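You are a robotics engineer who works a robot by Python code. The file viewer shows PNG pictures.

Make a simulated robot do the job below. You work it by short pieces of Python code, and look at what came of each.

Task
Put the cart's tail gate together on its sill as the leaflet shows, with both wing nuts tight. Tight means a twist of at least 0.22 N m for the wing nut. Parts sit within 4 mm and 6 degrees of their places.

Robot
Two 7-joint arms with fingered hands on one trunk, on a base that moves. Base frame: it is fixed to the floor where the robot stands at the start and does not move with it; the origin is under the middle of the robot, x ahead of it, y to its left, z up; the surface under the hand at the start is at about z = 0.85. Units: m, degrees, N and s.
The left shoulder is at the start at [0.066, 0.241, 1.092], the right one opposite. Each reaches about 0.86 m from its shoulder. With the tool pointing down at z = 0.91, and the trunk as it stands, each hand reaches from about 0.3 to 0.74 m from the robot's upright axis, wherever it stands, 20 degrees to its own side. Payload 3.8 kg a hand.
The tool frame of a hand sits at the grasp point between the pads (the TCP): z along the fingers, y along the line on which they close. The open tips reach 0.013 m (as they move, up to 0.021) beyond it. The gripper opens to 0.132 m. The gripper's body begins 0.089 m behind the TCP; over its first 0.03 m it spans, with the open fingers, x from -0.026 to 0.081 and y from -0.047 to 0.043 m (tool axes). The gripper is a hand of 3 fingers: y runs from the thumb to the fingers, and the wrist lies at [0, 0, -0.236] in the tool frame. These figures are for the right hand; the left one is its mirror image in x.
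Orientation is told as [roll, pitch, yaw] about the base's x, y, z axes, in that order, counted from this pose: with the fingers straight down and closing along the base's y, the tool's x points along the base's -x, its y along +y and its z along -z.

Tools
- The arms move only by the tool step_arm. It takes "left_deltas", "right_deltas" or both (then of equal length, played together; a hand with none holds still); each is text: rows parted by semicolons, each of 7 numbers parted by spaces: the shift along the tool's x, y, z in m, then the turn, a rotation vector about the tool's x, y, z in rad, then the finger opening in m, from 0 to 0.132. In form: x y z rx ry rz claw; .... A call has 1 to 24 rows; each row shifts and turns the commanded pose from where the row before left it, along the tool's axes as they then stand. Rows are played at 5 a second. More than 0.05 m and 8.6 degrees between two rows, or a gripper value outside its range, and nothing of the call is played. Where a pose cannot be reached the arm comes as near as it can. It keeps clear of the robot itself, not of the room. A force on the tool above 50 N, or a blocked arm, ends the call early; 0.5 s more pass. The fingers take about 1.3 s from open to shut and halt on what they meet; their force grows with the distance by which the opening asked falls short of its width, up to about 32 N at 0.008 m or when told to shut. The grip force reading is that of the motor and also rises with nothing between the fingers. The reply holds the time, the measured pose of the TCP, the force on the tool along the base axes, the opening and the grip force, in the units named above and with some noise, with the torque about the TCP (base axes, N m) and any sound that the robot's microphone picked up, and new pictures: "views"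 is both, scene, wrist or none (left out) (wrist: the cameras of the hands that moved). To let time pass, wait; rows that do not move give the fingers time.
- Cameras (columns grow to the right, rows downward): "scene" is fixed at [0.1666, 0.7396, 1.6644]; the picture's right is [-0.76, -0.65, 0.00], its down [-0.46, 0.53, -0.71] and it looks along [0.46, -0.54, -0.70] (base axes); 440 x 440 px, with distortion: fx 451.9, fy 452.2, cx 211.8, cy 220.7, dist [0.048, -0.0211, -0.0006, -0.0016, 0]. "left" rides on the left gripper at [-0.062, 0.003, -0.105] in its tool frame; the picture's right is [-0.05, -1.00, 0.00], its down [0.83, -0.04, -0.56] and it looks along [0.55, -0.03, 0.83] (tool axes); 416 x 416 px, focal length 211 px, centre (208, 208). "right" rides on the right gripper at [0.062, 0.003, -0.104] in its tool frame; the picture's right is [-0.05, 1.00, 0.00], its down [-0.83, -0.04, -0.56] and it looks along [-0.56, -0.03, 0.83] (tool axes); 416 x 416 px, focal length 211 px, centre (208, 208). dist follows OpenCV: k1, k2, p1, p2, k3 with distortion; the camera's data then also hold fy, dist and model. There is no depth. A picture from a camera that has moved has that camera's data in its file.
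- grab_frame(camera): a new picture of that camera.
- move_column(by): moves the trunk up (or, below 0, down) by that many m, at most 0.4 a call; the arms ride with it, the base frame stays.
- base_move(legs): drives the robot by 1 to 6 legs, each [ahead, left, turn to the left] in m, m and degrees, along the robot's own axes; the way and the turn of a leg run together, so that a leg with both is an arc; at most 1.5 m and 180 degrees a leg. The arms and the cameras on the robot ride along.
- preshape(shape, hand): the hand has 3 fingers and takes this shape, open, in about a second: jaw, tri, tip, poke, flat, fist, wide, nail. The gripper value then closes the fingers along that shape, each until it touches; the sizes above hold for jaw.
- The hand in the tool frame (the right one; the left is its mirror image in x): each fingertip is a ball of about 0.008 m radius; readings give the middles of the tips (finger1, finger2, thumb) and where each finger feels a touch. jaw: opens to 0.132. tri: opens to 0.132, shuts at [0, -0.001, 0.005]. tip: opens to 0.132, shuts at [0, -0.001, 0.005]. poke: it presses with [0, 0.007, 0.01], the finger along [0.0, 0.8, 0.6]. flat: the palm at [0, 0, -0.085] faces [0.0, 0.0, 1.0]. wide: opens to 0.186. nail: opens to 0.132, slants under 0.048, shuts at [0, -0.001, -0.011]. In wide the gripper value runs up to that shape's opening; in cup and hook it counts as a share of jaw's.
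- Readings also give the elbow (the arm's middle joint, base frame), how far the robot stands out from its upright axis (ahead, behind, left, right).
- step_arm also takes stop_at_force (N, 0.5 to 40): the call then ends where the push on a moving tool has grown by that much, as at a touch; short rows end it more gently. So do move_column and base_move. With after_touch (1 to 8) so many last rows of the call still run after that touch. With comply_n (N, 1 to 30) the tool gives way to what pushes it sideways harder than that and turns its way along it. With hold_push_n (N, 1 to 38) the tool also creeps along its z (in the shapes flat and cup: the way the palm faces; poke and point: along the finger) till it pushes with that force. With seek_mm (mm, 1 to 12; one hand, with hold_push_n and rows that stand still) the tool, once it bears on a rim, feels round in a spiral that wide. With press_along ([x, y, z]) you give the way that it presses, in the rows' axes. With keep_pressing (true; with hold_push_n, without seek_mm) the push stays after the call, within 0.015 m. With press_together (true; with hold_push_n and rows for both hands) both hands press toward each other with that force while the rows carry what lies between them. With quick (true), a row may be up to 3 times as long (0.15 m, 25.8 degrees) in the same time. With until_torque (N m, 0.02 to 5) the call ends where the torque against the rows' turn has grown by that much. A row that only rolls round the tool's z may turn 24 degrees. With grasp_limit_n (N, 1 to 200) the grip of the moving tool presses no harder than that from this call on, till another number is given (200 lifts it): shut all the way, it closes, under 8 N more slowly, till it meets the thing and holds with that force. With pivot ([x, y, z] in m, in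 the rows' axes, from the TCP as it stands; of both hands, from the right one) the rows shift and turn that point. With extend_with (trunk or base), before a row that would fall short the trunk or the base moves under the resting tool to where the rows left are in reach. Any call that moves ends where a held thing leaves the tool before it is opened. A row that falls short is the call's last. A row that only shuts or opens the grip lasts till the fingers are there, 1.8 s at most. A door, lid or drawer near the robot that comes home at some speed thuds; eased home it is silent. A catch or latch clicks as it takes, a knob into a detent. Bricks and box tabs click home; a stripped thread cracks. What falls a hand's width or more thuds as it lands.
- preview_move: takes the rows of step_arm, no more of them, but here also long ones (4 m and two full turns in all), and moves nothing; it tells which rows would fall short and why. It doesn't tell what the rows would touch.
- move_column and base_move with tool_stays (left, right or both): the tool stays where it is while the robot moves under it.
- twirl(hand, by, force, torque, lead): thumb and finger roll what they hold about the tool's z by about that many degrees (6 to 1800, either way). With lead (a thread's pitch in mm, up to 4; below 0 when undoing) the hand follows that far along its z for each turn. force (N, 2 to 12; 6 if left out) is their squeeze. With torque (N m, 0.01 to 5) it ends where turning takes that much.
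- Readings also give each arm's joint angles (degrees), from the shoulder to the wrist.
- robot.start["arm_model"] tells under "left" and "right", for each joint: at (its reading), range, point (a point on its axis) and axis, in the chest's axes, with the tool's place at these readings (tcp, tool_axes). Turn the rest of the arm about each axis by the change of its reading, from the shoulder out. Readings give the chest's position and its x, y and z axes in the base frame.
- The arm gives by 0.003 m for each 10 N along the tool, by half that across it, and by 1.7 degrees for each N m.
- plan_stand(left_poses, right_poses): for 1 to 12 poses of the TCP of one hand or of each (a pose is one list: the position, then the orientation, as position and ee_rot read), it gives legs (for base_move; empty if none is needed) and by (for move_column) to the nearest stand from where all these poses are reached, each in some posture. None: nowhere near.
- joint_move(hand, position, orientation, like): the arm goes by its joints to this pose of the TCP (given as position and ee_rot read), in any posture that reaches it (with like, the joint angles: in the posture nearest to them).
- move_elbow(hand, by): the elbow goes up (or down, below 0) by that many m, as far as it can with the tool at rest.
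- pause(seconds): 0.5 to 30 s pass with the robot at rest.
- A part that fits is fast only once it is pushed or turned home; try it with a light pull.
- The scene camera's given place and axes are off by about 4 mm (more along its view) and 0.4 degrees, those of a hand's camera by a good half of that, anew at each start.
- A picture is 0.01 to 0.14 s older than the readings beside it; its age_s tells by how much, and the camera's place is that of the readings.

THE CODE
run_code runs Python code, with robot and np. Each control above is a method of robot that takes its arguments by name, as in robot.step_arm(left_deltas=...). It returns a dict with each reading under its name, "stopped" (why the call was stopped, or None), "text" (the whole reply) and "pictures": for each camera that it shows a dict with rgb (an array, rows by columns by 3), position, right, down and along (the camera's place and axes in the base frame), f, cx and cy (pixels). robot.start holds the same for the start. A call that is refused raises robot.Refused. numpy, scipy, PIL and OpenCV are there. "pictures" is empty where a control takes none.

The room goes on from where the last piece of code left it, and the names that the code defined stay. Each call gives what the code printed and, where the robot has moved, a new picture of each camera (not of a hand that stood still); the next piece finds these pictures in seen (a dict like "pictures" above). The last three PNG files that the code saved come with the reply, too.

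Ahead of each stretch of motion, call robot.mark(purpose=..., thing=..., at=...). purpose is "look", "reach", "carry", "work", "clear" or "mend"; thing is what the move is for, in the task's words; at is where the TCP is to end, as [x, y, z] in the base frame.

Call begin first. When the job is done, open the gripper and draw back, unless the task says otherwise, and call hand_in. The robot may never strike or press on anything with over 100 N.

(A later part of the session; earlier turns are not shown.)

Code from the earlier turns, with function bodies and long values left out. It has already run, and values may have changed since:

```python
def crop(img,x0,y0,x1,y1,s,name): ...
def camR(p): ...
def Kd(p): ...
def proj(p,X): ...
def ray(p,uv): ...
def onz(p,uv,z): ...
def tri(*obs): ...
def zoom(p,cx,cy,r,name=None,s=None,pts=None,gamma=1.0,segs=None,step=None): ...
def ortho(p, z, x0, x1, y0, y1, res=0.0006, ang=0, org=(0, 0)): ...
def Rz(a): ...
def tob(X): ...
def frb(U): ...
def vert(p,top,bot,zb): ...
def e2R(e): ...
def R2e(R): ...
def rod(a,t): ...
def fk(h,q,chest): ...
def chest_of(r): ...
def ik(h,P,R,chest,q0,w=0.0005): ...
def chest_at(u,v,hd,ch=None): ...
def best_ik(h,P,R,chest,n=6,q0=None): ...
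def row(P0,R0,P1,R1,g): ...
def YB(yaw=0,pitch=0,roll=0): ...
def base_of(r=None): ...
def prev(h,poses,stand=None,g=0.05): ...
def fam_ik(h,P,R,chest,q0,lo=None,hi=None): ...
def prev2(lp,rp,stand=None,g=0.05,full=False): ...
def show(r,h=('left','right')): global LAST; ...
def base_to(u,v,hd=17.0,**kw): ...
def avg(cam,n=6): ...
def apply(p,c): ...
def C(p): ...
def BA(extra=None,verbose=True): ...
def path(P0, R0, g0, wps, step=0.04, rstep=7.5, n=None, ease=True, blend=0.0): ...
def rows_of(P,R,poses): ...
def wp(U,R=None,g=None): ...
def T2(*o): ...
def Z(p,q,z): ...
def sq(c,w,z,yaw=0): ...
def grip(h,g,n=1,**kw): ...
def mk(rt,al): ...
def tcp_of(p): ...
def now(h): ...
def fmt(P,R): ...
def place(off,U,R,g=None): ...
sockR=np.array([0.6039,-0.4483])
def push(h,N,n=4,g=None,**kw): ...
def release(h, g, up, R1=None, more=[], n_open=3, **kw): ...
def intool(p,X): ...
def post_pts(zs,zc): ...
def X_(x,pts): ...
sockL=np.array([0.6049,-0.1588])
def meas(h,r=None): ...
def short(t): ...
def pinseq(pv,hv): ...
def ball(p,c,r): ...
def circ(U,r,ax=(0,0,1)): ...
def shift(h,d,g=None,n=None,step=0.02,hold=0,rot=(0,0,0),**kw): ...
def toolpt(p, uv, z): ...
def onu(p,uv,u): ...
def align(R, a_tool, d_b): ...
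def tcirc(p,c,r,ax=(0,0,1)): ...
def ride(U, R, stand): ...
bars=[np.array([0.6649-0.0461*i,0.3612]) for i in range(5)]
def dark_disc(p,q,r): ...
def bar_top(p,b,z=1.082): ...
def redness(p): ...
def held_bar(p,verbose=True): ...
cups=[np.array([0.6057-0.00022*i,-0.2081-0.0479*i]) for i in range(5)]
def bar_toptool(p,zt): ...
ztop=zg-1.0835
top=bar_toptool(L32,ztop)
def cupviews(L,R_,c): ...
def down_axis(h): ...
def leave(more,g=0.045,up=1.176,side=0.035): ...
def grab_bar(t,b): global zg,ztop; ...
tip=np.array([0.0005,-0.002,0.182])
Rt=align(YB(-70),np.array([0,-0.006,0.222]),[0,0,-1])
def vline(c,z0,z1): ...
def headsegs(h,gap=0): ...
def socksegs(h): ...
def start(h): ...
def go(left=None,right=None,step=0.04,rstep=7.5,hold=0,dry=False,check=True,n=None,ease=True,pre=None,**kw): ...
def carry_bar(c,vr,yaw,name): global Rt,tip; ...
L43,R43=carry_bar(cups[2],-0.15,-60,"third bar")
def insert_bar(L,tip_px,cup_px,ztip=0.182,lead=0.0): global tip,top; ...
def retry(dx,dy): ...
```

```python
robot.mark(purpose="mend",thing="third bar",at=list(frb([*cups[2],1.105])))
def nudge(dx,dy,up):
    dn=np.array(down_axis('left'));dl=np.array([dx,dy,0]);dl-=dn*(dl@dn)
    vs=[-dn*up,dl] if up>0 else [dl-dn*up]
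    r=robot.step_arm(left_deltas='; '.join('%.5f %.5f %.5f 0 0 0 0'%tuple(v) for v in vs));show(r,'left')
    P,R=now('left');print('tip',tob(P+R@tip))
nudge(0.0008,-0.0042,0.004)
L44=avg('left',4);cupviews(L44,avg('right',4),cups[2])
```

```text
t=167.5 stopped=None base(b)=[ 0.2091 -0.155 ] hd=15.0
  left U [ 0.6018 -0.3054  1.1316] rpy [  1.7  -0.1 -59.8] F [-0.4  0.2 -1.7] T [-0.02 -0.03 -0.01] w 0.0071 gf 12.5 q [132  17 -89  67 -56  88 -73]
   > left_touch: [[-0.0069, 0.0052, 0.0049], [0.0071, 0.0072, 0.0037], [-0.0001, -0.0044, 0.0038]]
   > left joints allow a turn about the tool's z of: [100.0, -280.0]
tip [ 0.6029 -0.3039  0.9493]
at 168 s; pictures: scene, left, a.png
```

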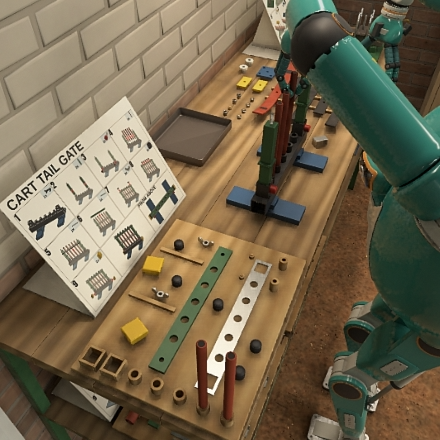

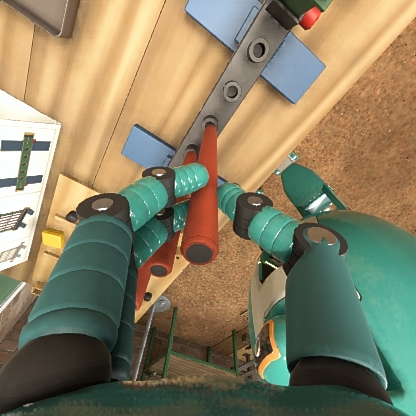

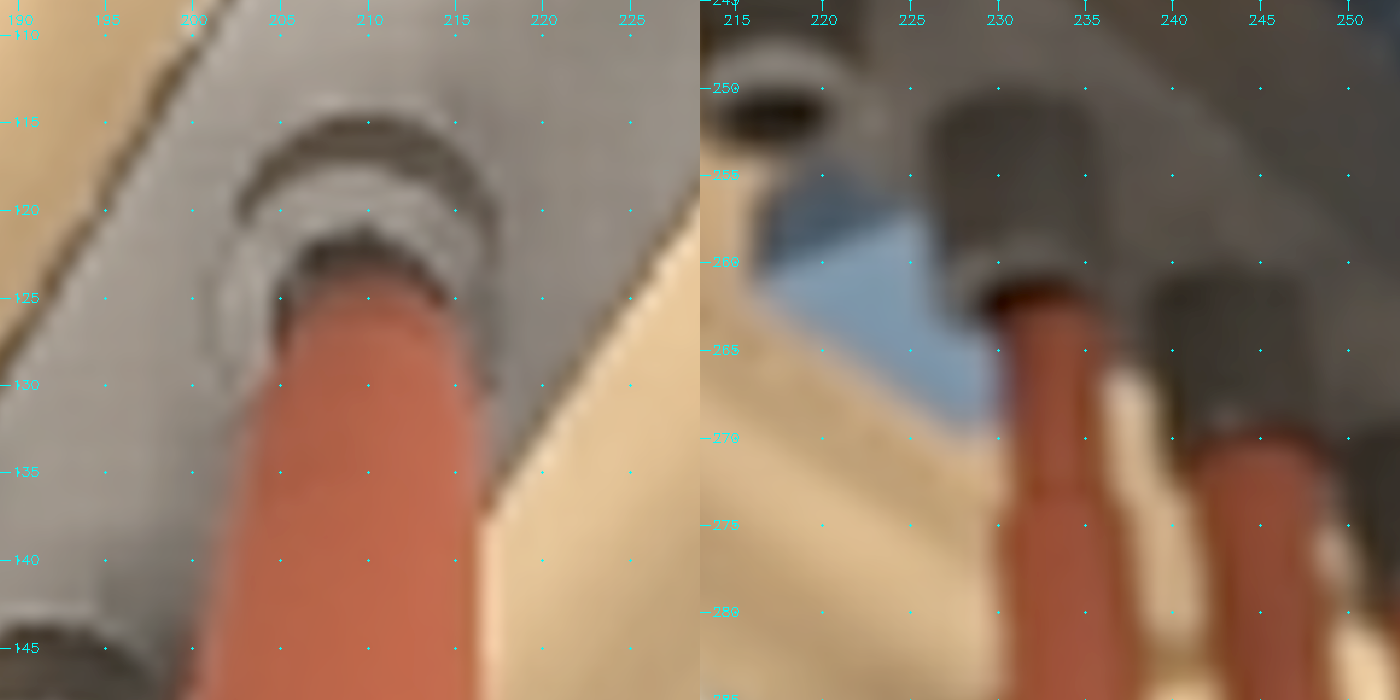

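```python
robot.mark(purpose="carry",thing="third bar",at=list(frb([*cups[2],1.105])))
def lower(dx,dy,n=8):
    dn=np.array(down_axis('left'));dl=np.array([dx,dy,0]);dl-=dn*(dl@dn)
    rows=['%.5f %.5f %.5f 0 0 0 0'%tuple(v) for v in [dl+dn*0.0005]+[dn*0.004]*n]
    r=robot.step_arm(left_deltas='; '.join(rows),stop_at_force=4);show(r,'left')
    P,R=now('left');z=tob(P+R@tip);print('tip',z);return z[2]
z=lower(-0.0011,0.0008)
cupviews(avg('left',3),avg('right',3),cups[2])
```

```text
t=169.9 stopped=stopped in row 9 (left hand): the force on the tool changed by as much as was asked; the commanded pose now lies on the row's line, as far along as the tool got base(b)=[ 0.2091 -0.1551] hd=15.0
  left U [ 0.6037 -0.306   1.1055] rpy [  1.7   0.  -59.8] F [ 0.5  0.9 -0.7] T [-0.03 -0.02 -0.01] w 0.0071 gf 12.1 q [130  16 -89  70 -57  85 -72]
   > left_touch: [[-0.0074, 0.0055, 0.0046], [0.0067, 0.0063, 0.0038], [-0.0002, -0.0044, 0.0036]]
   > left joints allow a turn about the tool's z of: [100.0, -280.0]
   > stopped in row 9 (left hand): the force on the tool changed by as much as was asked; the commanded pose now lies on the row's line, as far along as the tool got
tip [ 0.6053 -0.3033  0.9216]
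at 170 s; pictures: scene, left, a.png
```

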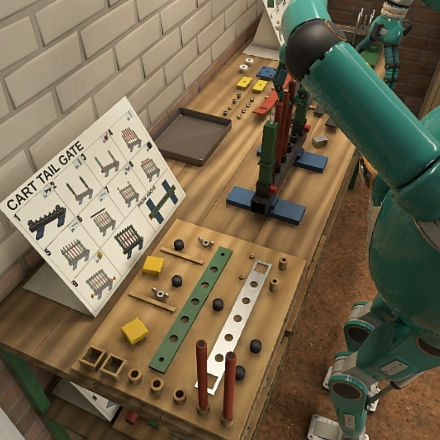

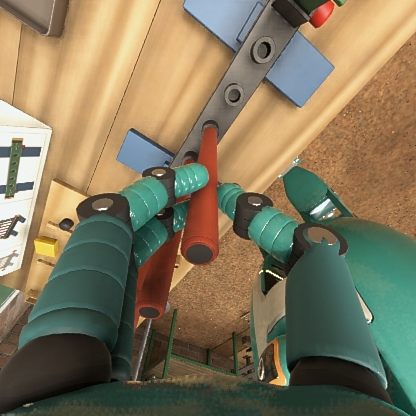

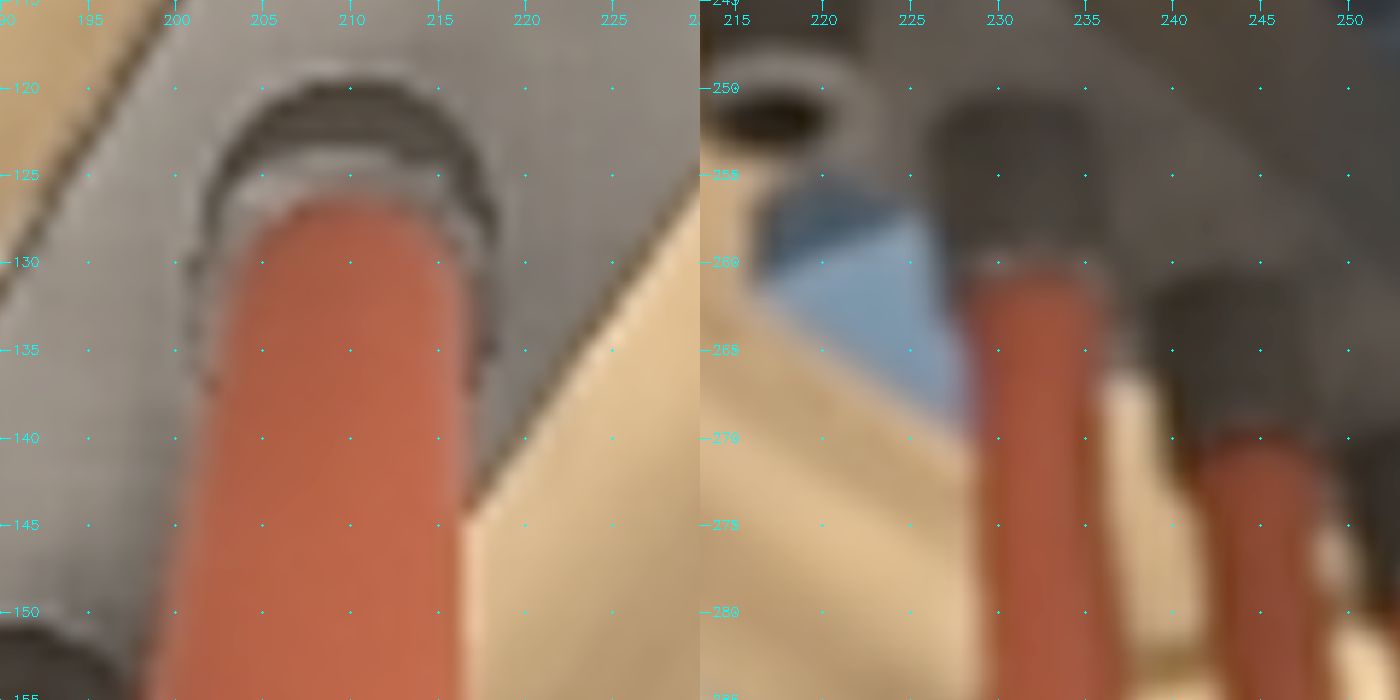

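```python
def next_bar(i,vr,name,prevname):
    robot.mark(purpose="work",thing=prevname,at=list(now('left')[0]))
    r=push('left',8,3,press_along=down_axis('left'))
    robot.mark(purpose="reach",thing=name,at=list(frb([*bars[i],1.04])))
    P,R=now('left');U=tob(P);S=(0.21,vr,15.2);Pq,Rq=ride([*bars[i],1.122],YB(0),S);Uq=tob(Pq)
    r=go(left=[wp([U[0],U[1],U[2]+0.04],R,0.036),wp([U[0],U[1],1.177],R),wp([0.56,-0.12,1.177],YB(-30)),(Pq,Rq,0.034)],pre=(0.036,2),step=0.045)
    r=base_to(*S)
    return bar_top(avg('left',3),bars[i],1.0835)
print(short(prev2([(frb(U),YB(y)) for U,y in [([0.56,0.0,1.177],-30),([*bars[3],1.12],0),([*bars[3],1.04],0),([*bars[3],1.08],0),([0.55,0.3,1.11],-5),([0.67,0,1.145],-50)]],None,(0.21,0.04,15.2))))
print(short(prev2([(frb(U),YB(y)) for U,y in [([0.56,0.1,1.177],-30),([*bars[4],1.12],0),([*bars[4],1.04],0),([*bars[4],1.08],0),([0.5,0.3,1.11],-5),([0.67,0,1.145],-50)]],None,(0.21,0.12,15.2))))
t=next_bar(3,0.05,"fourth bar","third bar")
```

```text
OK
OK
t=170.8 stopped=None base(b)=[ 0.2091 -0.155 ] hd=15.0
  left U [ 0.6039 -0.3057  1.1051] rpy [  1.8   0.  -59.7] F [0.7 0.3 7. ] T [ 0.01 -0.02 -0.01] w 0.0073 gf 12.0 q [130  17 -89  70 -58  85 -72]
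   > left_mean force: [0.29, -0.06, 4.54]
   > left_touch: [[-0.0075, 0.0053, 0.0052], [0.0071, 0.0068, 0.0037], [-0.0001, -0.005, 0.0045]]
   > right_mean force: [-0.16, -0.1, 0.21]
   > left joints allow a turn about the tool's z of: [100.0, -280.0]
   now [ 0.6042 -0.3061  1.1052] [  1.63  -0.17 -59.77]
t=175.3 stopped=None base(b)=[ 0.2091 -0.1551] hd=15.0
  left U [0.5288 0.1572 1.1232] rpy [-0.1  0.  -0.6] F [-0.3 -0.2  0.1] T [-0.02 -0.02  0.01] w 0.0346 gf 0.1 q [128 101 -97 126 -62  94 -40]
   > left joints allow a turn about the tool's z of: [130.0, -210.0]
   now left [0.5282 0.1562 1.1238] [-0.06  0.01 -0.75] err mm [1.4 1.1 1.8]
t=177.8 stopped=None base(b)=[0.2079 0.0519] hd=15.6
  left U [0.5284 0.3615 1.1249] rpy [-0.1  0.  -0.5] F [-0.4  0.   0.1] T [ 0.03 -0.02  0.  ] w 0.0346 gf 0.1 q [128 101 -97 126 -62  94 -40]
  right U [ 0.4657 -0.3592  1.0758] rpy [ -0.5 -10.7  55.1] F [-0.5 -0.6 -0.1] T [0.   0.01 0.01] w 0.1293 gf 0.0 q [ -13   88   47  126  110 -102 -112]
   top px [207.  170.5] d 11.8 [0.5279 0.3615 1.0835] [ 0.0004 -0.0001  0.0406]
at 178 s; pictures: scene, right, left
```

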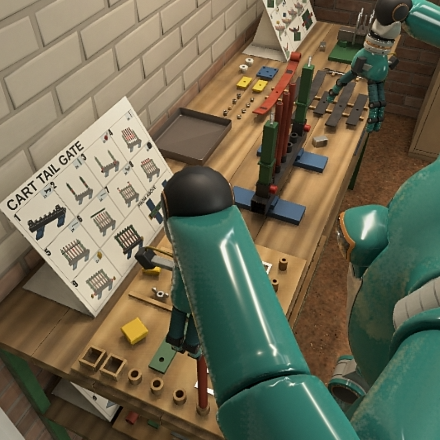

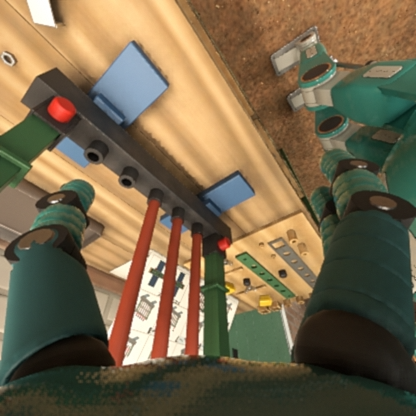

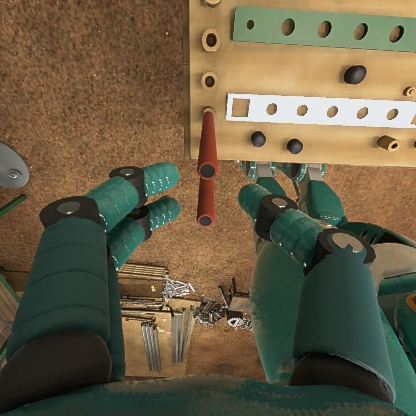

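```python
grab_bar(t,bars[3])
def carry_bar(c,vr,yaw,name):
    global tip,Rt
    robot.mark(purpose="carry",thing=name,at=list(frb([*c,1.105])))
    P,R=now('left');U=tob(P);b=base_of();v0=tob([b[0],b[1],0])[1];tip=np.array([0.0015,-0.004,0.182])
    Rt=align(YB(yaw),np.array([0,-0.007,0.222]),[0,0,-1])
    vm=c[1]+0.05+(v0-vr)
    r=go(left=[wp([U[0],U[1],1.078],R),wp([U[0]+0.02,0.30,1.11],YB(-5)),wp([0.67,vm,1.145],YB(yaw+10))],step=0.045)
    r=base_to(0.21,vr,15.2)
    r=go(left=[wp([0.648,c[1]+0.006,1.142],Rt),place(tip,[*c,0.953],Rt)],step=0.025);print(r['left_fingertips'])
    L=avg('left',5);R_=avg('right',5);cupviews(L,R_,c);print(bar_toptool(L,ztop));return L,R_
L45,R45=carry_bar(cups[3],-0.2,-60,"fourth bar")
```

```text
t=179.1 stopped=None base(b)=[0.2079 0.0523] hd=15.6
  left U [0.5299 0.3609 1.0437] rpy [ 0.   0.  -0.5] F [-0.2 -0.1 -0.4] T [ 0.04 -0.    0.03] w 0.0295 gf 0.1 q [ 118  101 -101  132  -72   82  -38]
   > left joints allow a turn about the tool's z of: [130.0, -210.0]
   now [0.5286 0.3603 1.0438] [ 0.04  0.02 -0.5 ]
   top px [203.9 252.4] d 20.3 [0.5267 0.3611 1.0835] [ 0.002   0.0008 -0.0397]
t=180.8 stopped=None base(b)=[0.2079 0.0523] hd=15.6
  left U [0.5296 0.3586 1.0443] rpy [-0.1  0.  -0.5] F [ 0.3 -0.4  0.2] T [ 0.02  0.02 -0.03] w 0.0068 gf 8.1 q [ 118  101 -101  132  -71   82  -38]
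   > left_touch: [[-0.0063, 0.0082, 0.0047], [0.007, 0.0074, 0.0055], [0.0008, -0.0045, 0.0044]]
   > left joints allow a turn about the tool's z of: [130.0, -210.0]
[[-0.0122, 0.0099, 0.0053], [0.0117, 0.0111, 0.0054], [-0.0002, -0.0126, 0.0048]]
t=183.7 stopped=None base(b)=[0.2079 0.0523] hd=15.6
  left U [ 0.6707 -0.0485  1.146 ] rpy [  0.   0. -50.] F [ 0.1  0.5 -1.7] T [ 0.01 -0.02 -0.01] w 0.0067 gf 12.3 q [126  20 -87  58 -60  93 -75]
   > left_touch: [[-0.0071, 0.0068, 0.0052], [0.008, 0.008, 0.0048], [0.001, -0.0049, 0.0039]]
   > left joints allow a turn about the tool's z of: [100.0, -270.0]
   now left [ 0.671  -0.0497  1.1458] [  0.01  -0.09 -50.04] err mm [ 1.  -0.2  0.8]
t=186.6 stopped=None base(b)=[ 0.2094 -0.2081] hd=15.0
  left U [ 0.6707 -0.305   1.1443] rpy [  0.   -0.1 -50.4] F [-0.3 -0.5 -1. ] T [-0.02 -0.    0.  ] w 0.0067 gf 12.1 q [126  21 -87  58 -60  93 -75]
  right U [ 0.4637 -0.6145  1.0751] rpy [ -0.6 -10.7  54.7] F [ 0.2  0.3 -0.3] T [-0.03 -0.01 -0.03] w 0.1293 gf 0.2 q [ -13   88   47  125  110 -102 -112]
   > left_touch: [[-0.0071, 0.0074, 0.0047], [0.0074, 0.0084, 0.0047], [0.0011, -0.0031, 0.0036]]
t=188.0 stopped=None base(b)=[ 0.2094 -0.2085] hd=15.0
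  left U [ 0.6041 -0.3545  1.1346] rpy [  2.    0.  -59.9] F [-0.1  0.1 -1.5] T [-0.04  0.02 -0.03] w 0.0067 gf 12.0 q [128  17 -84  67 -60  90 -72]
   > left_touch: [[-0.0068, 0.0069, 0.0051], [0.007, 0.0082, 0.0053], [0.0014, -0.0047, 0.004]]
   > left joints allow a turn about the tool's z of: [100.0, -280.0]
   now left [ 0.6042 -0.355   1.1339] [  2.07  -0.   -59.9 ] err mm [-0.  -1.  -1.2]
[[-0.0122, 0.0099, 0.0053], [0.0118, 0.012, 0.0051], [-0.0002, -0.012, 0.0034]]
[ 0.0011  0.0038 -0.04  ]
at 188 s; pictures: scene, right, left, a.png
```

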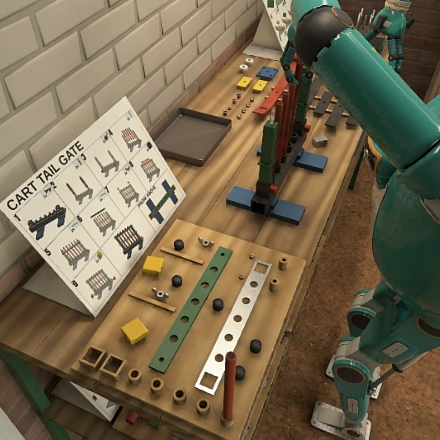

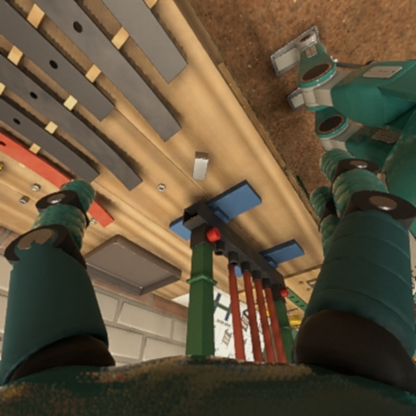

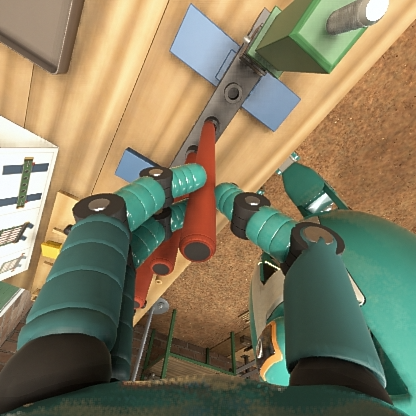

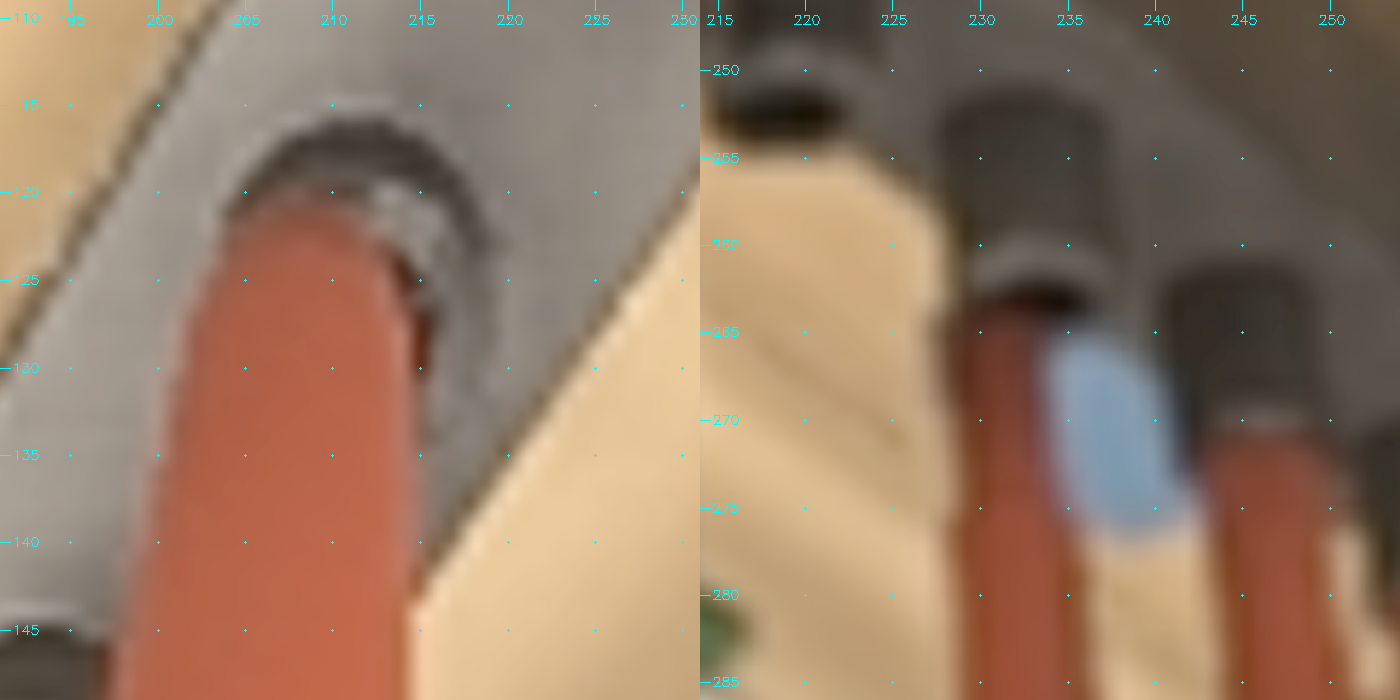

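```python
nudge(0.0042,-0.003,-0.002)
cupviews(avg('left',4),avg('right',4),cups[3])
```

```text
t=188.7 stopped=None base(b)=[ 0.2093 -0.2085] hd=15.0
  left U [ 0.5986 -0.3518  1.1314] rpy [  1.9   0.  -59.9] F [-0.2 -0.2 -1.6] T [0.02 0.02 0.01] w 0.0067 gf 12.5 q [128  18 -84  69 -60  90 -71]
   > left_touch: [[-0.0072, 0.0071, 0.0049], [0.0071, 0.0077, 0.0051], [0.0009, -0.0036, 0.0032]]
   > left joints allow a turn about the tool's z of: [100.0, -280.0]
tip [ 0.6022 -0.351   0.9496]
at 189 s; pictures: scene, left, a.png
```

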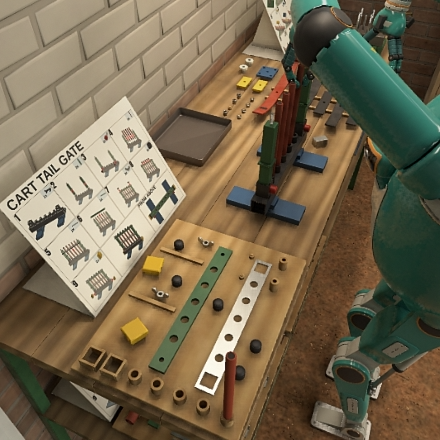

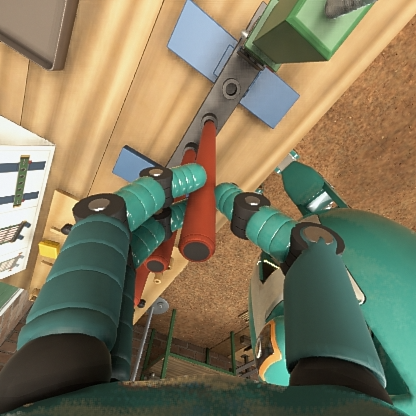

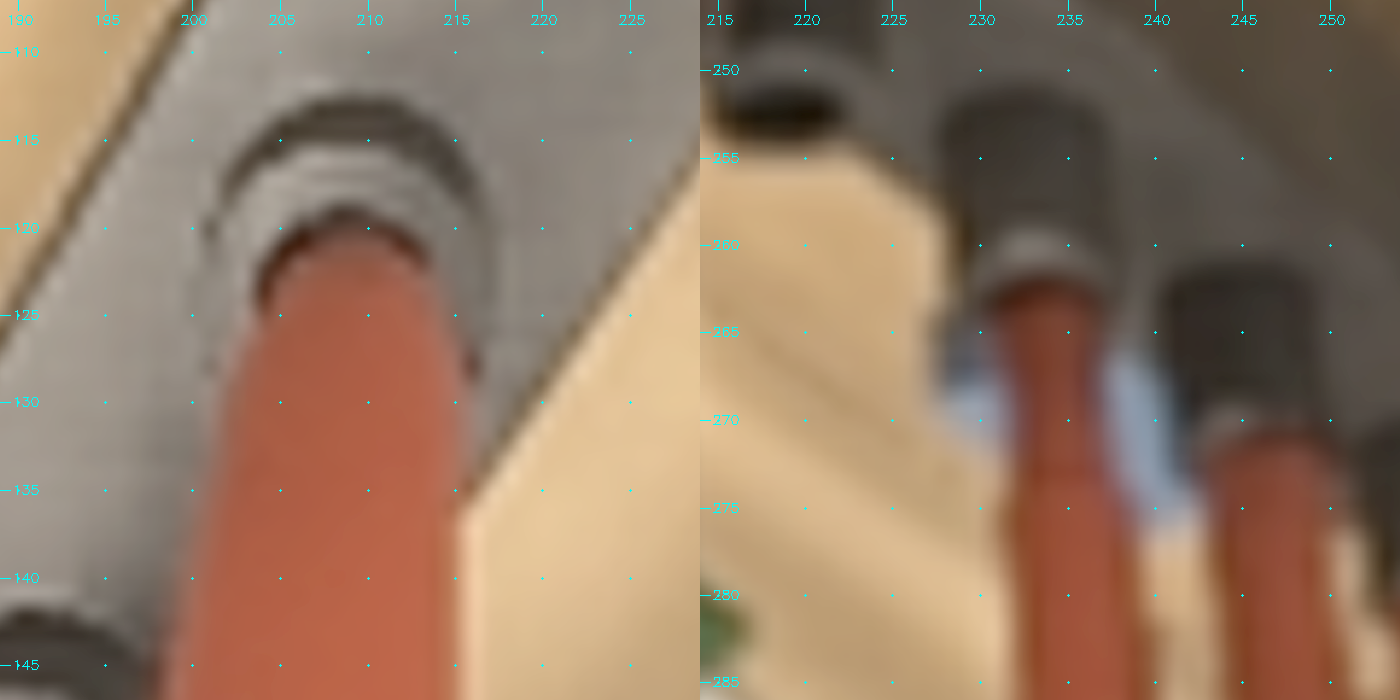

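```python
z=lower(-0.0002,0.0005)
cupviews(avg('left',3),avg('right',3),cups[3])
```

```text
t=191.0 stopped=stopped in row 9 (left hand): the force on the tool changed by as much as was asked; the commanded pose now lies on the row's line, as far along as the tool got base(b)=[ 0.2094 -0.2085] hd=15.0
  left U [ 0.5984 -0.3525  1.1065] rpy [  1.9   0.1 -59.9] F [-0.5 -0.4 -1.5] T [ 0.02 -0.03  0.01] w 0.0074 gf 11.8 q [126  17 -85  72 -62  87 -69]
   > left_touch: [[-0.0069, 0.0072, 0.0038], [0.0068, 0.008, 0.0047], [0.0009, -0.0035, 0.0035]]
   > left joints allow a turn about the tool's z of: [100.0, -280.0]
   > stopped in row 9 (left hand): the force on the tool changed by as much as was asked; the commanded pose now lies on the row's line, as far along as the tool got
tip [ 0.6004 -0.3497  0.9249]
at 191 s; pictures: scene, left, a.png
```

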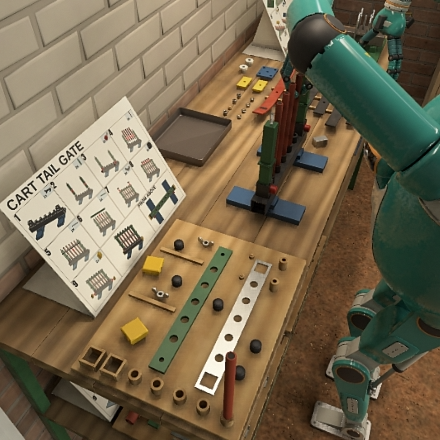

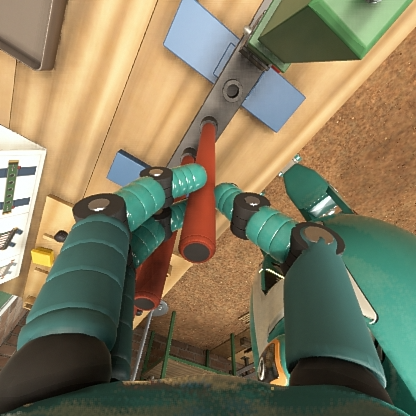

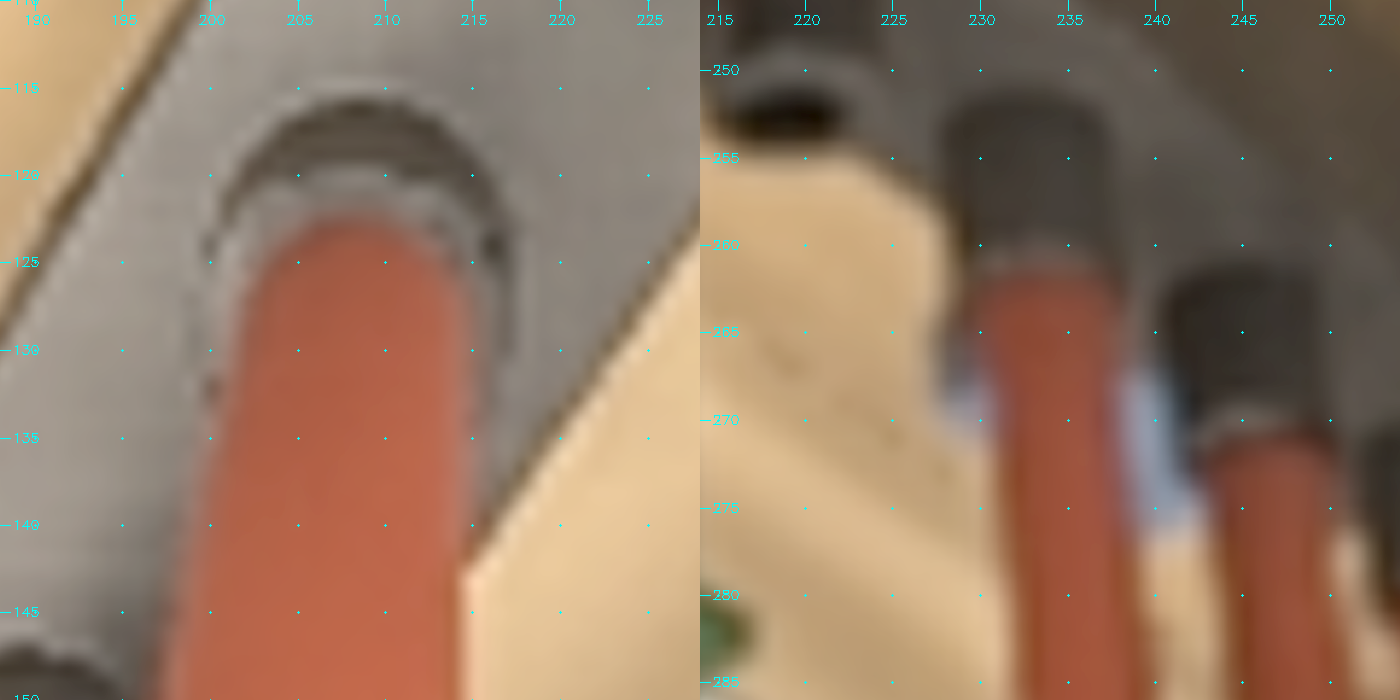

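```python
t=next_bar(4,0.11,"fifth bar","fourth bar")
assert np.linalg.norm(t[:2])<0.012
grab_bar(t,bars[4])
```

```text
t=191.8 stopped=None base(b)=[ 0.2094 -0.2085] hd=15.0
  left U [ 0.5995 -0.352   1.1072] rpy [  2.1  -0.2 -59.8] F [0.7 0.1 7.2] T [ 0.03 -0.01  0.03] w 0.0076 gf 12.0 q [126  18 -85  72 -62  87 -69]
   > left_mean force: [-0.23, -0.04, 5.0]
   > left_touch: [[-0.0071, 0.0068, 0.0041], [0.0069, 0.0079, 0.0037], [0.0012, -0.004, 0.0028]]
   > right_mean force: [0.11, 0.08, 0.05]
   > left joints allow a turn about the tool's z of: [100.0, -280.0]
   now [ 0.6004 -0.3523  1.1074] [  1.98  -0.24 -59.86]
t=196.1 stopped=None base(b)=[ 0.2094 -0.2085] hd=15.0
  left U [0.48   0.0436 1.1206] rpy [ 0.2  0.1 -0.2] F [ 1.3 -0.4 -0.2] T [-0.01  0.02 -0.02] w 0.0343 gf 0.1 q [126  97 -88 137 -56  91 -23]
   > left joints allow a turn about the tool's z of: [150.0, -200.0]
   now left [0.4779 0.0426 1.1223] [ 0.23  0.09 -0.17] err mm [-2.8  0.9  0.3]
t=199.6 stopped=None base(b)=[0.2098 0.1086] hd=14.8
  left U [0.4822 0.3615 1.122 ] rpy [ 0.3  0.2 -0.3] F [-0.7 -0.4 -0.4] T [-0.01 -0.03  0.01] w 0.0343 gf 0.2 q [126  97 -88 137 -56  91 -23]
  right U [ 0.4648 -0.2981  1.0754] rpy [ -0.5 -10.8  54.7] F [ 0.2  0.1 -0.6] T [-0.03  0.01  0.01] w 0.1293 gf 0.2 q [ -13   88   47  126  110 -102 -112]
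   top px [206.7 170.2] d 12.0 [0.4808 0.36   1.0835] [-0.0006  0.0002  0.0389]
t=200.9 stopped=None base(b)=[0.2098 0.1089] hd=14.8
  left U [0.483  0.3601 1.0427] rpy [ 0.3  0.3 -0.3] F [ 0.1 -0.7  0.3] T [0.01 0.02 0.02] w 0.0296 gf 0.0 q [115  96 -92 144 -69  80 -20]
   > left joints allow a turn about the tool's z of: [150.0, -190.0]
   now [0.4826 0.3598 1.0439] [ 0.3   0.24 -0.31]
   top px [202.7 254.4] d 21.0 [0.4795 0.3608 1.0835] [ 0.0033  0.0012 -0.0396]
t=202.8 stopped=None base(b)=[0.2098 0.1089] hd=14.8
  left U [0.4828 0.3591 1.0425] rpy [ 0.2  0.2 -0.3] F [ 0.  -0.3 -0.2] T [ 0.01  0.03 -0.01] w 0.0072 gf 11.2 q [ 127   94 -107  144  -70   76  -21]
   > left_touch: [[-0.0073, 0.0072, 0.0055], [0.007, 0.0064, 0.0045], [-0.0008, -0.0053, 0.0035]]
   > left joints allow a turn about the tool's z of: [150.0, -190.0]
[[-0.0119, 0.0095, 0.0049], [0.0123, 0.01, 0.0056], [-0.0004, -0.0116, 0.0036]]
at 203 s; pictures: scene, right, left
```

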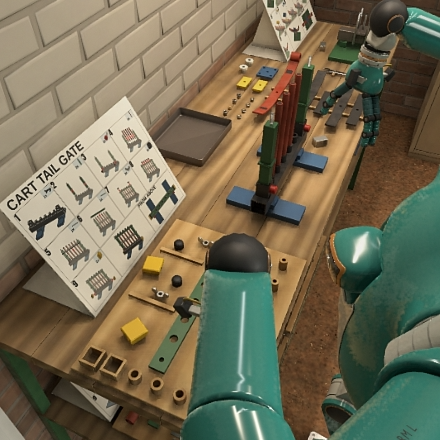

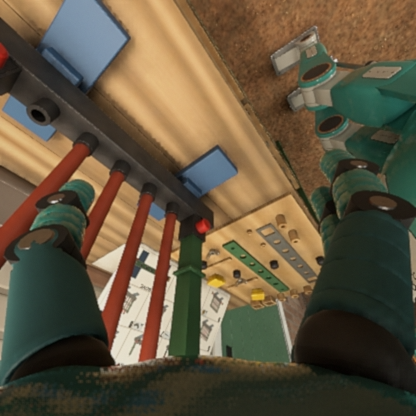

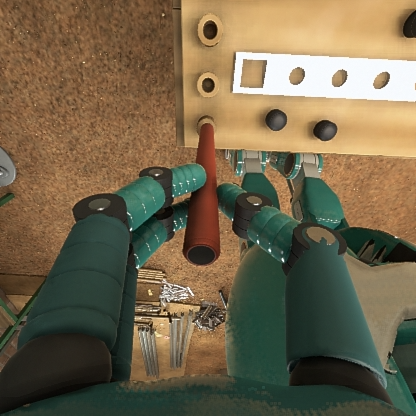

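```python
L46,R46=carry_bar(cups[4],-0.25,-58,"fifth bar")
```

```text
t=205.5 stopped=None base(b)=[0.2098 0.1089] hd=14.8
  left U [0.6705 0.0084 1.1459] rpy [ -0.1   0.2 -48.2] F [-0.5  0.7 -1.2] T [0. 0. 0.] w 0.0065 gf 11.9 q [129  20 -91  58 -55  92 -74]
   > left_touch: [[-0.0069, 0.0073, 0.0051], [0.0072, 0.007, 0.0048], [0.0004, -0.0042, 0.0039]]
   > left joints allow a turn about the tool's z of: [100.0, -270.0]
   now left [0.6712 0.0089 1.1454] [ -0.08   0.2  -48.16] err mm [ 1.2 -0.3  0.4]
t=209.4 stopped=None base(b)=[ 0.2147 -0.2498] hd=15.7
  left U [ 0.6737 -0.3478  1.1451] rpy [ -0.1  -0.1 -47.2] F [ 0.1  0.7 -1.6] T [-0.01 -0.04  0.  ] w 0.0064 gf 11.6 q [129  20 -91  58 -55  91 -74]
  right U [ 0.4731 -0.6562  1.0763] rpy [ -0.6 -10.7  55.5] F [ 0.1  0.5 -0.1] T [ 0.01 -0.03 -0.01] w 0.1293 gf 0.0 q [ -12   88   48  126  110 -102 -111]
   > left_touch: [[-0.0067, 0.0069, 0.0048], [0.007, 0.0077, 0.0053], [0.0001, -0.0052, 0.0039]]
t=210.9 stopped=None base(b)=[ 0.2147 -0.25  ] hd=15.7
  left U [ 0.6036 -0.4017  1.1333] rpy [  1.7   0.  -57.9] F [ 1.2  0.2 -1.7] T [-0.02 -0.01  0.  ] w 0.0064 gf 12.0 q [132  16 -88  67 -56  88 -71]
   > left_touch: [[-0.0081, 0.0069, 0.005], [0.0073, 0.007, 0.0049], [0.0005, -0.0051, 0.004]]
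   > left joints allow a turn about the tool's z of: [100.0, -280.0]
   now left [ 0.6045 -0.4025  1.1334] [  1.77  -0.09 -58.02] err mm [ 0.3 -0.6 -1.7]
[[-0.0119, 0.0095, 0.0049], [0.0123, 0.01, 0.0056], [-0.0001, -0.011, 0.0047]]
[ 0.0032  0.0037 -0.04  ]
at 211 s; pictures: scene, right, left, a.png
```

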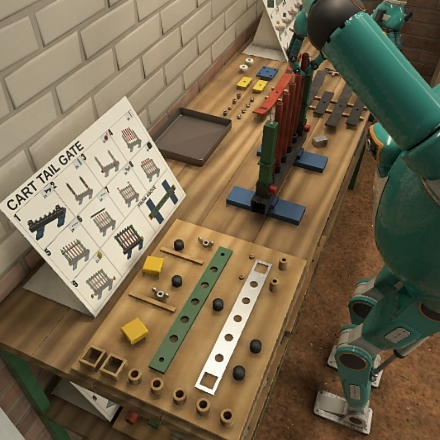

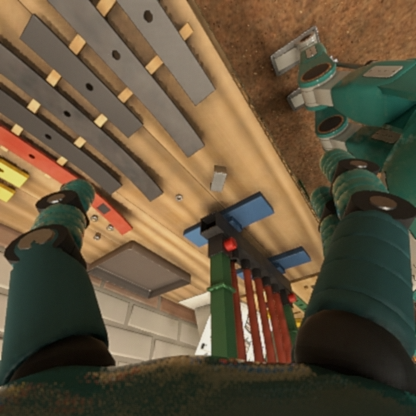

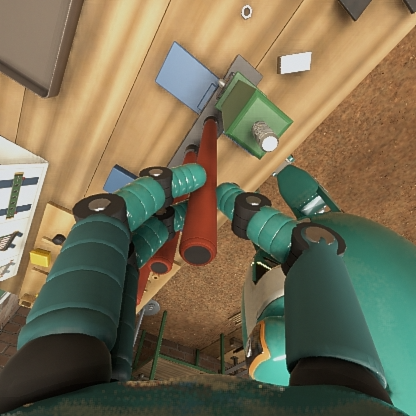

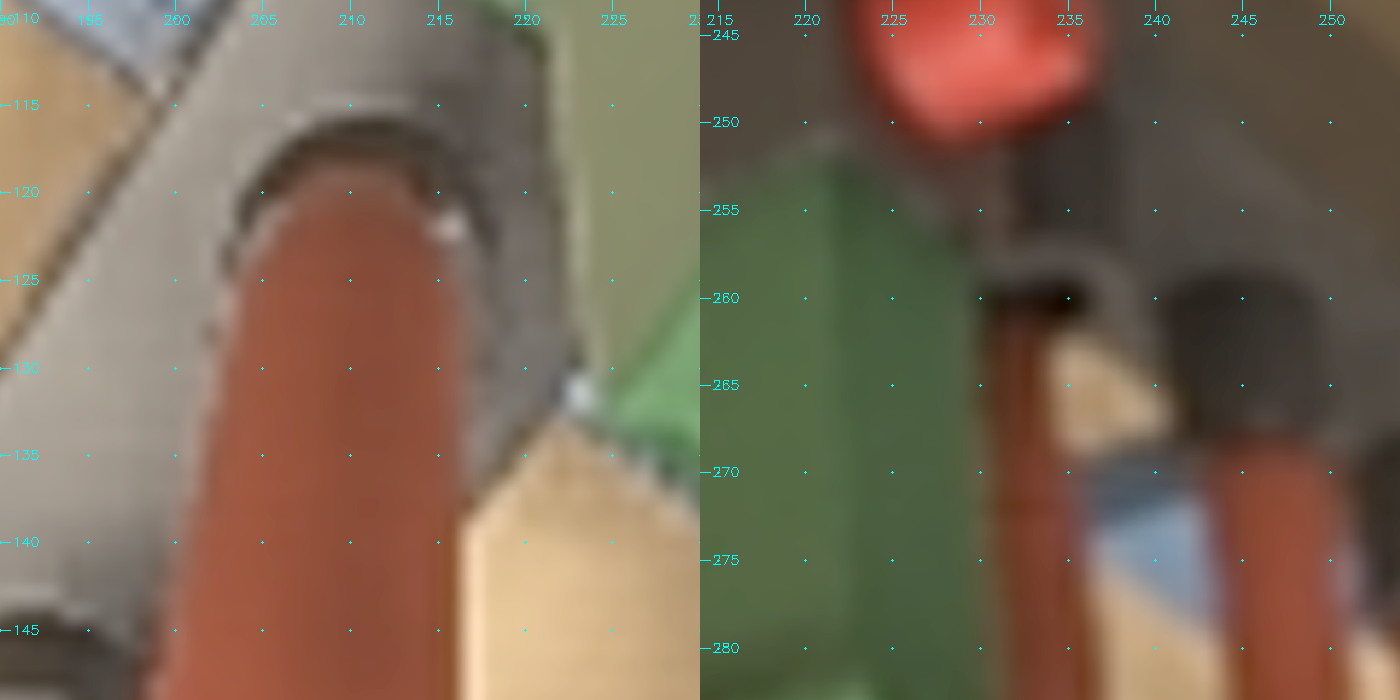

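```python
r=shift('left',[0.0003,-0.0003,0.002],n=1,rot=(0,1.95,0))
tip=np.array([-0.0045,-0.004,0.182]);P,R=now('left');print(tob(P+R@tip))
cupviews(avg('left',4),avg('right',4),cups[4])
```

```text
t=211.5 stopped=None base(b)=[ 0.2147 -0.2501] hd=15.7
  left U [ 0.6019 -0.4038  1.1327] rpy [  1.9   2.  -57.9] F [-0.4 -0.3 -1.9] T [ 0.01  0.05 -0.03] w 0.0064 gf 11.5 q [132  14 -88  64 -56  90 -72]
   > left_touch: [[-0.0075, 0.0072, 0.0045], [0.0076, 0.0074, 0.0053], [0.0, -0.0049, 0.0034]]
   > left joints allow a turn about the tool's z of: [100.0, -280.0]
   now [ 0.603  -0.4039  1.1324] [  1.95   1.98 -57.96]
[ 0.6039 -0.4012  0.9503]
at 212 s; pictures: scene, a.png
```

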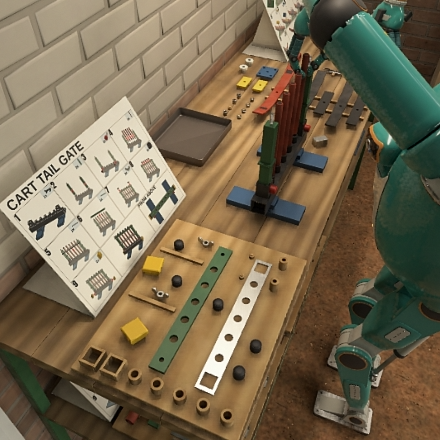

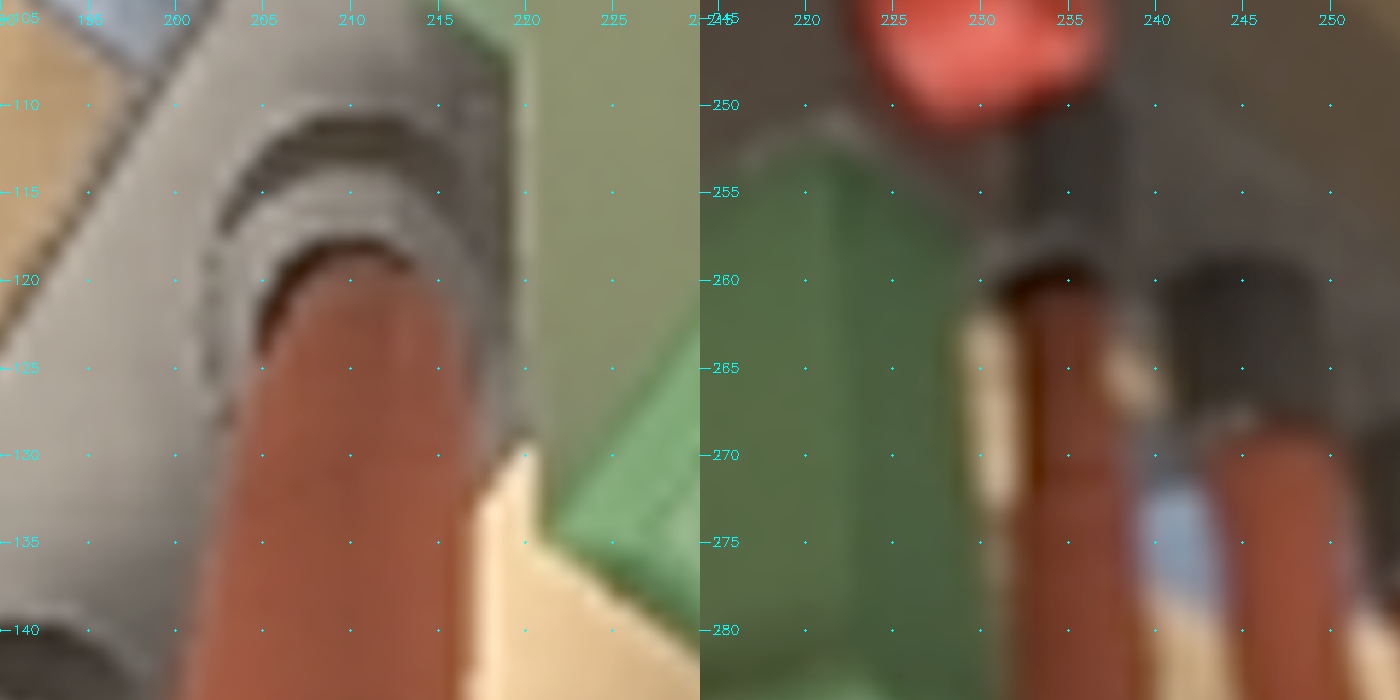

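```python
z=lower(-0.0002,0.0013)
cupviews(avg('left',3),avg('right',3),cups[4])
```

```text
t=214.0 stopped=stopped in row 9 (left hand): the force on the tool changed by as much as was asked; the commanded pose now lies on the row's line, as far along as the tool got base(b)=[ 0.2147 -0.25  ] hd=15.7
  left U [ 0.6035 -0.4017  1.1049] rpy [  2.    1.9 -58. ] F [-0.5 -0.6  0. ] T [-0.01  0.    0.  ] w 0.0065 gf 12.3 q [130  14 -89  67 -57  87 -71]
   > left_touch: [[-0.0059, 0.0076, 0.0046], [0.0069, 0.0073, 0.0048], [0.0, -0.005, 0.0035]]
   > left joints allow a turn about the tool's z of: [100.0, -280.0]
   > stopped in row 9 (left hand): the force on the tool changed by as much as was asked; the commanded pose now lies on the row's line, as far along as the tool got
tip [ 0.6044 -0.3987  0.9225]
at 214 s; pictures: scene, left, a.png
```

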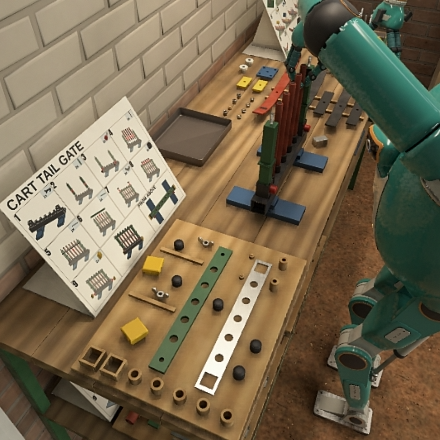

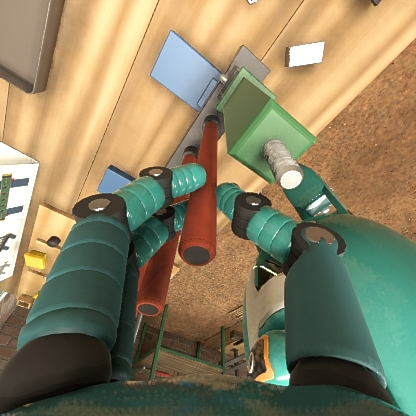

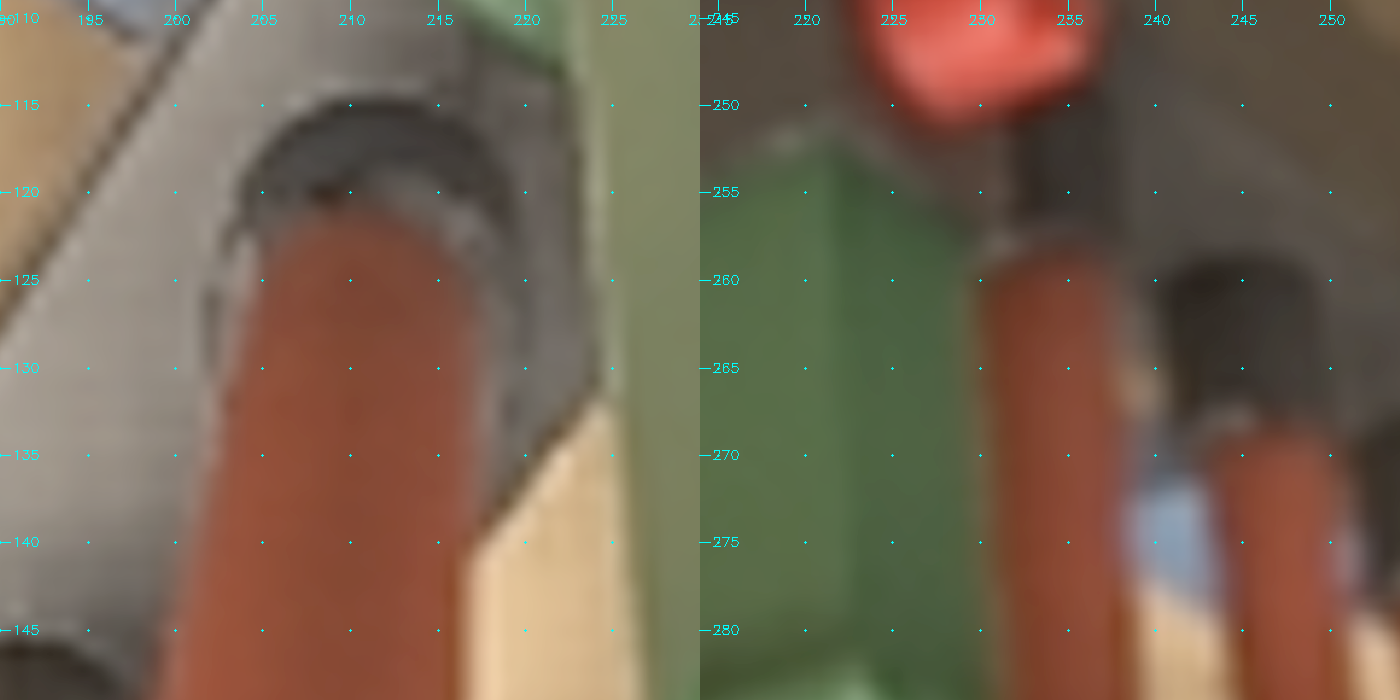

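```python
robot.mark(purpose="work",thing="fifth bar",at=list(now('left')[0]))
r=push('left',8,3,press_along=down_axis('left'))
robot.mark(purpose="clear",thing="fifth bar",at=list(frb([0.604,-0.385,1.185])))
P,R=now('left');U=tob(P)
r=go(left=[wp([U[0],U[1],U[2]+0.04],R,0.036),wp([U[0],U[1],1.17],R,0.045),wp([0.604,-0.385,1.185],YB(-70),0.07)],pre=(0.036,2),step=0.04,hold=1)
L47=avg('left',5);S47=avg('scene',5)
zoom(C(L47),200,215,130,'a.png',segs=[circ([*c,1.1465],0.0056) for c in cups]+[sq(sockL,0.025,1.1215),sq(sockR,0.025,1.1215)],gamma=0.8)
```

```text
t=214.8 stopped=None base(b)=[ 0.2147 -0.25  ] hd=15.7
  left U [ 0.6035 -0.402   1.1045] rpy [  1.8   1.7 -57.9] F [0.2 0.9 7.3] T [0.   0.   0.01] w 0.0065 gf 12.0 q [129  14 -89  67 -58  87 -71]
   > left_mean force: [-0.01, -0.27, 4.69]
   > left_touch: [[-0.0067, 0.0077, 0.0053], [0.0067, 0.0059, 0.0035], [0.0003, -0.0047, 0.0039]]
   > right_mean force: [-0.13, 0.1, 0.28]
   > left joints allow a turn about the tool's z of: [100.0, -280.0]
   now [ 0.6042 -0.4023  1.1053] [  1.91   1.71 -57.95]
t=217.5 stopped=None base(b)=[ 0.2147 -0.25  ] hd=15.7
  left U [ 0.6036 -0.3847  1.1856] rpy [  0.1  -0.1 -69.9] F [-0.1  0.2  0.4] T [ 0.01 -0.02  0.01] w 0.0692 gf 0.0 q [132  19 -82  64 -56  95 -85]
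   > left joints allow a turn about the tool's z of: [90.0, -290.0]
   now left [ 0.6043 -0.3847  1.1853] [  0.06  -0.1  -69.98] err mm [0.3 0.3 0.3]
at 218 s; pictures: scene, left, a.png
```

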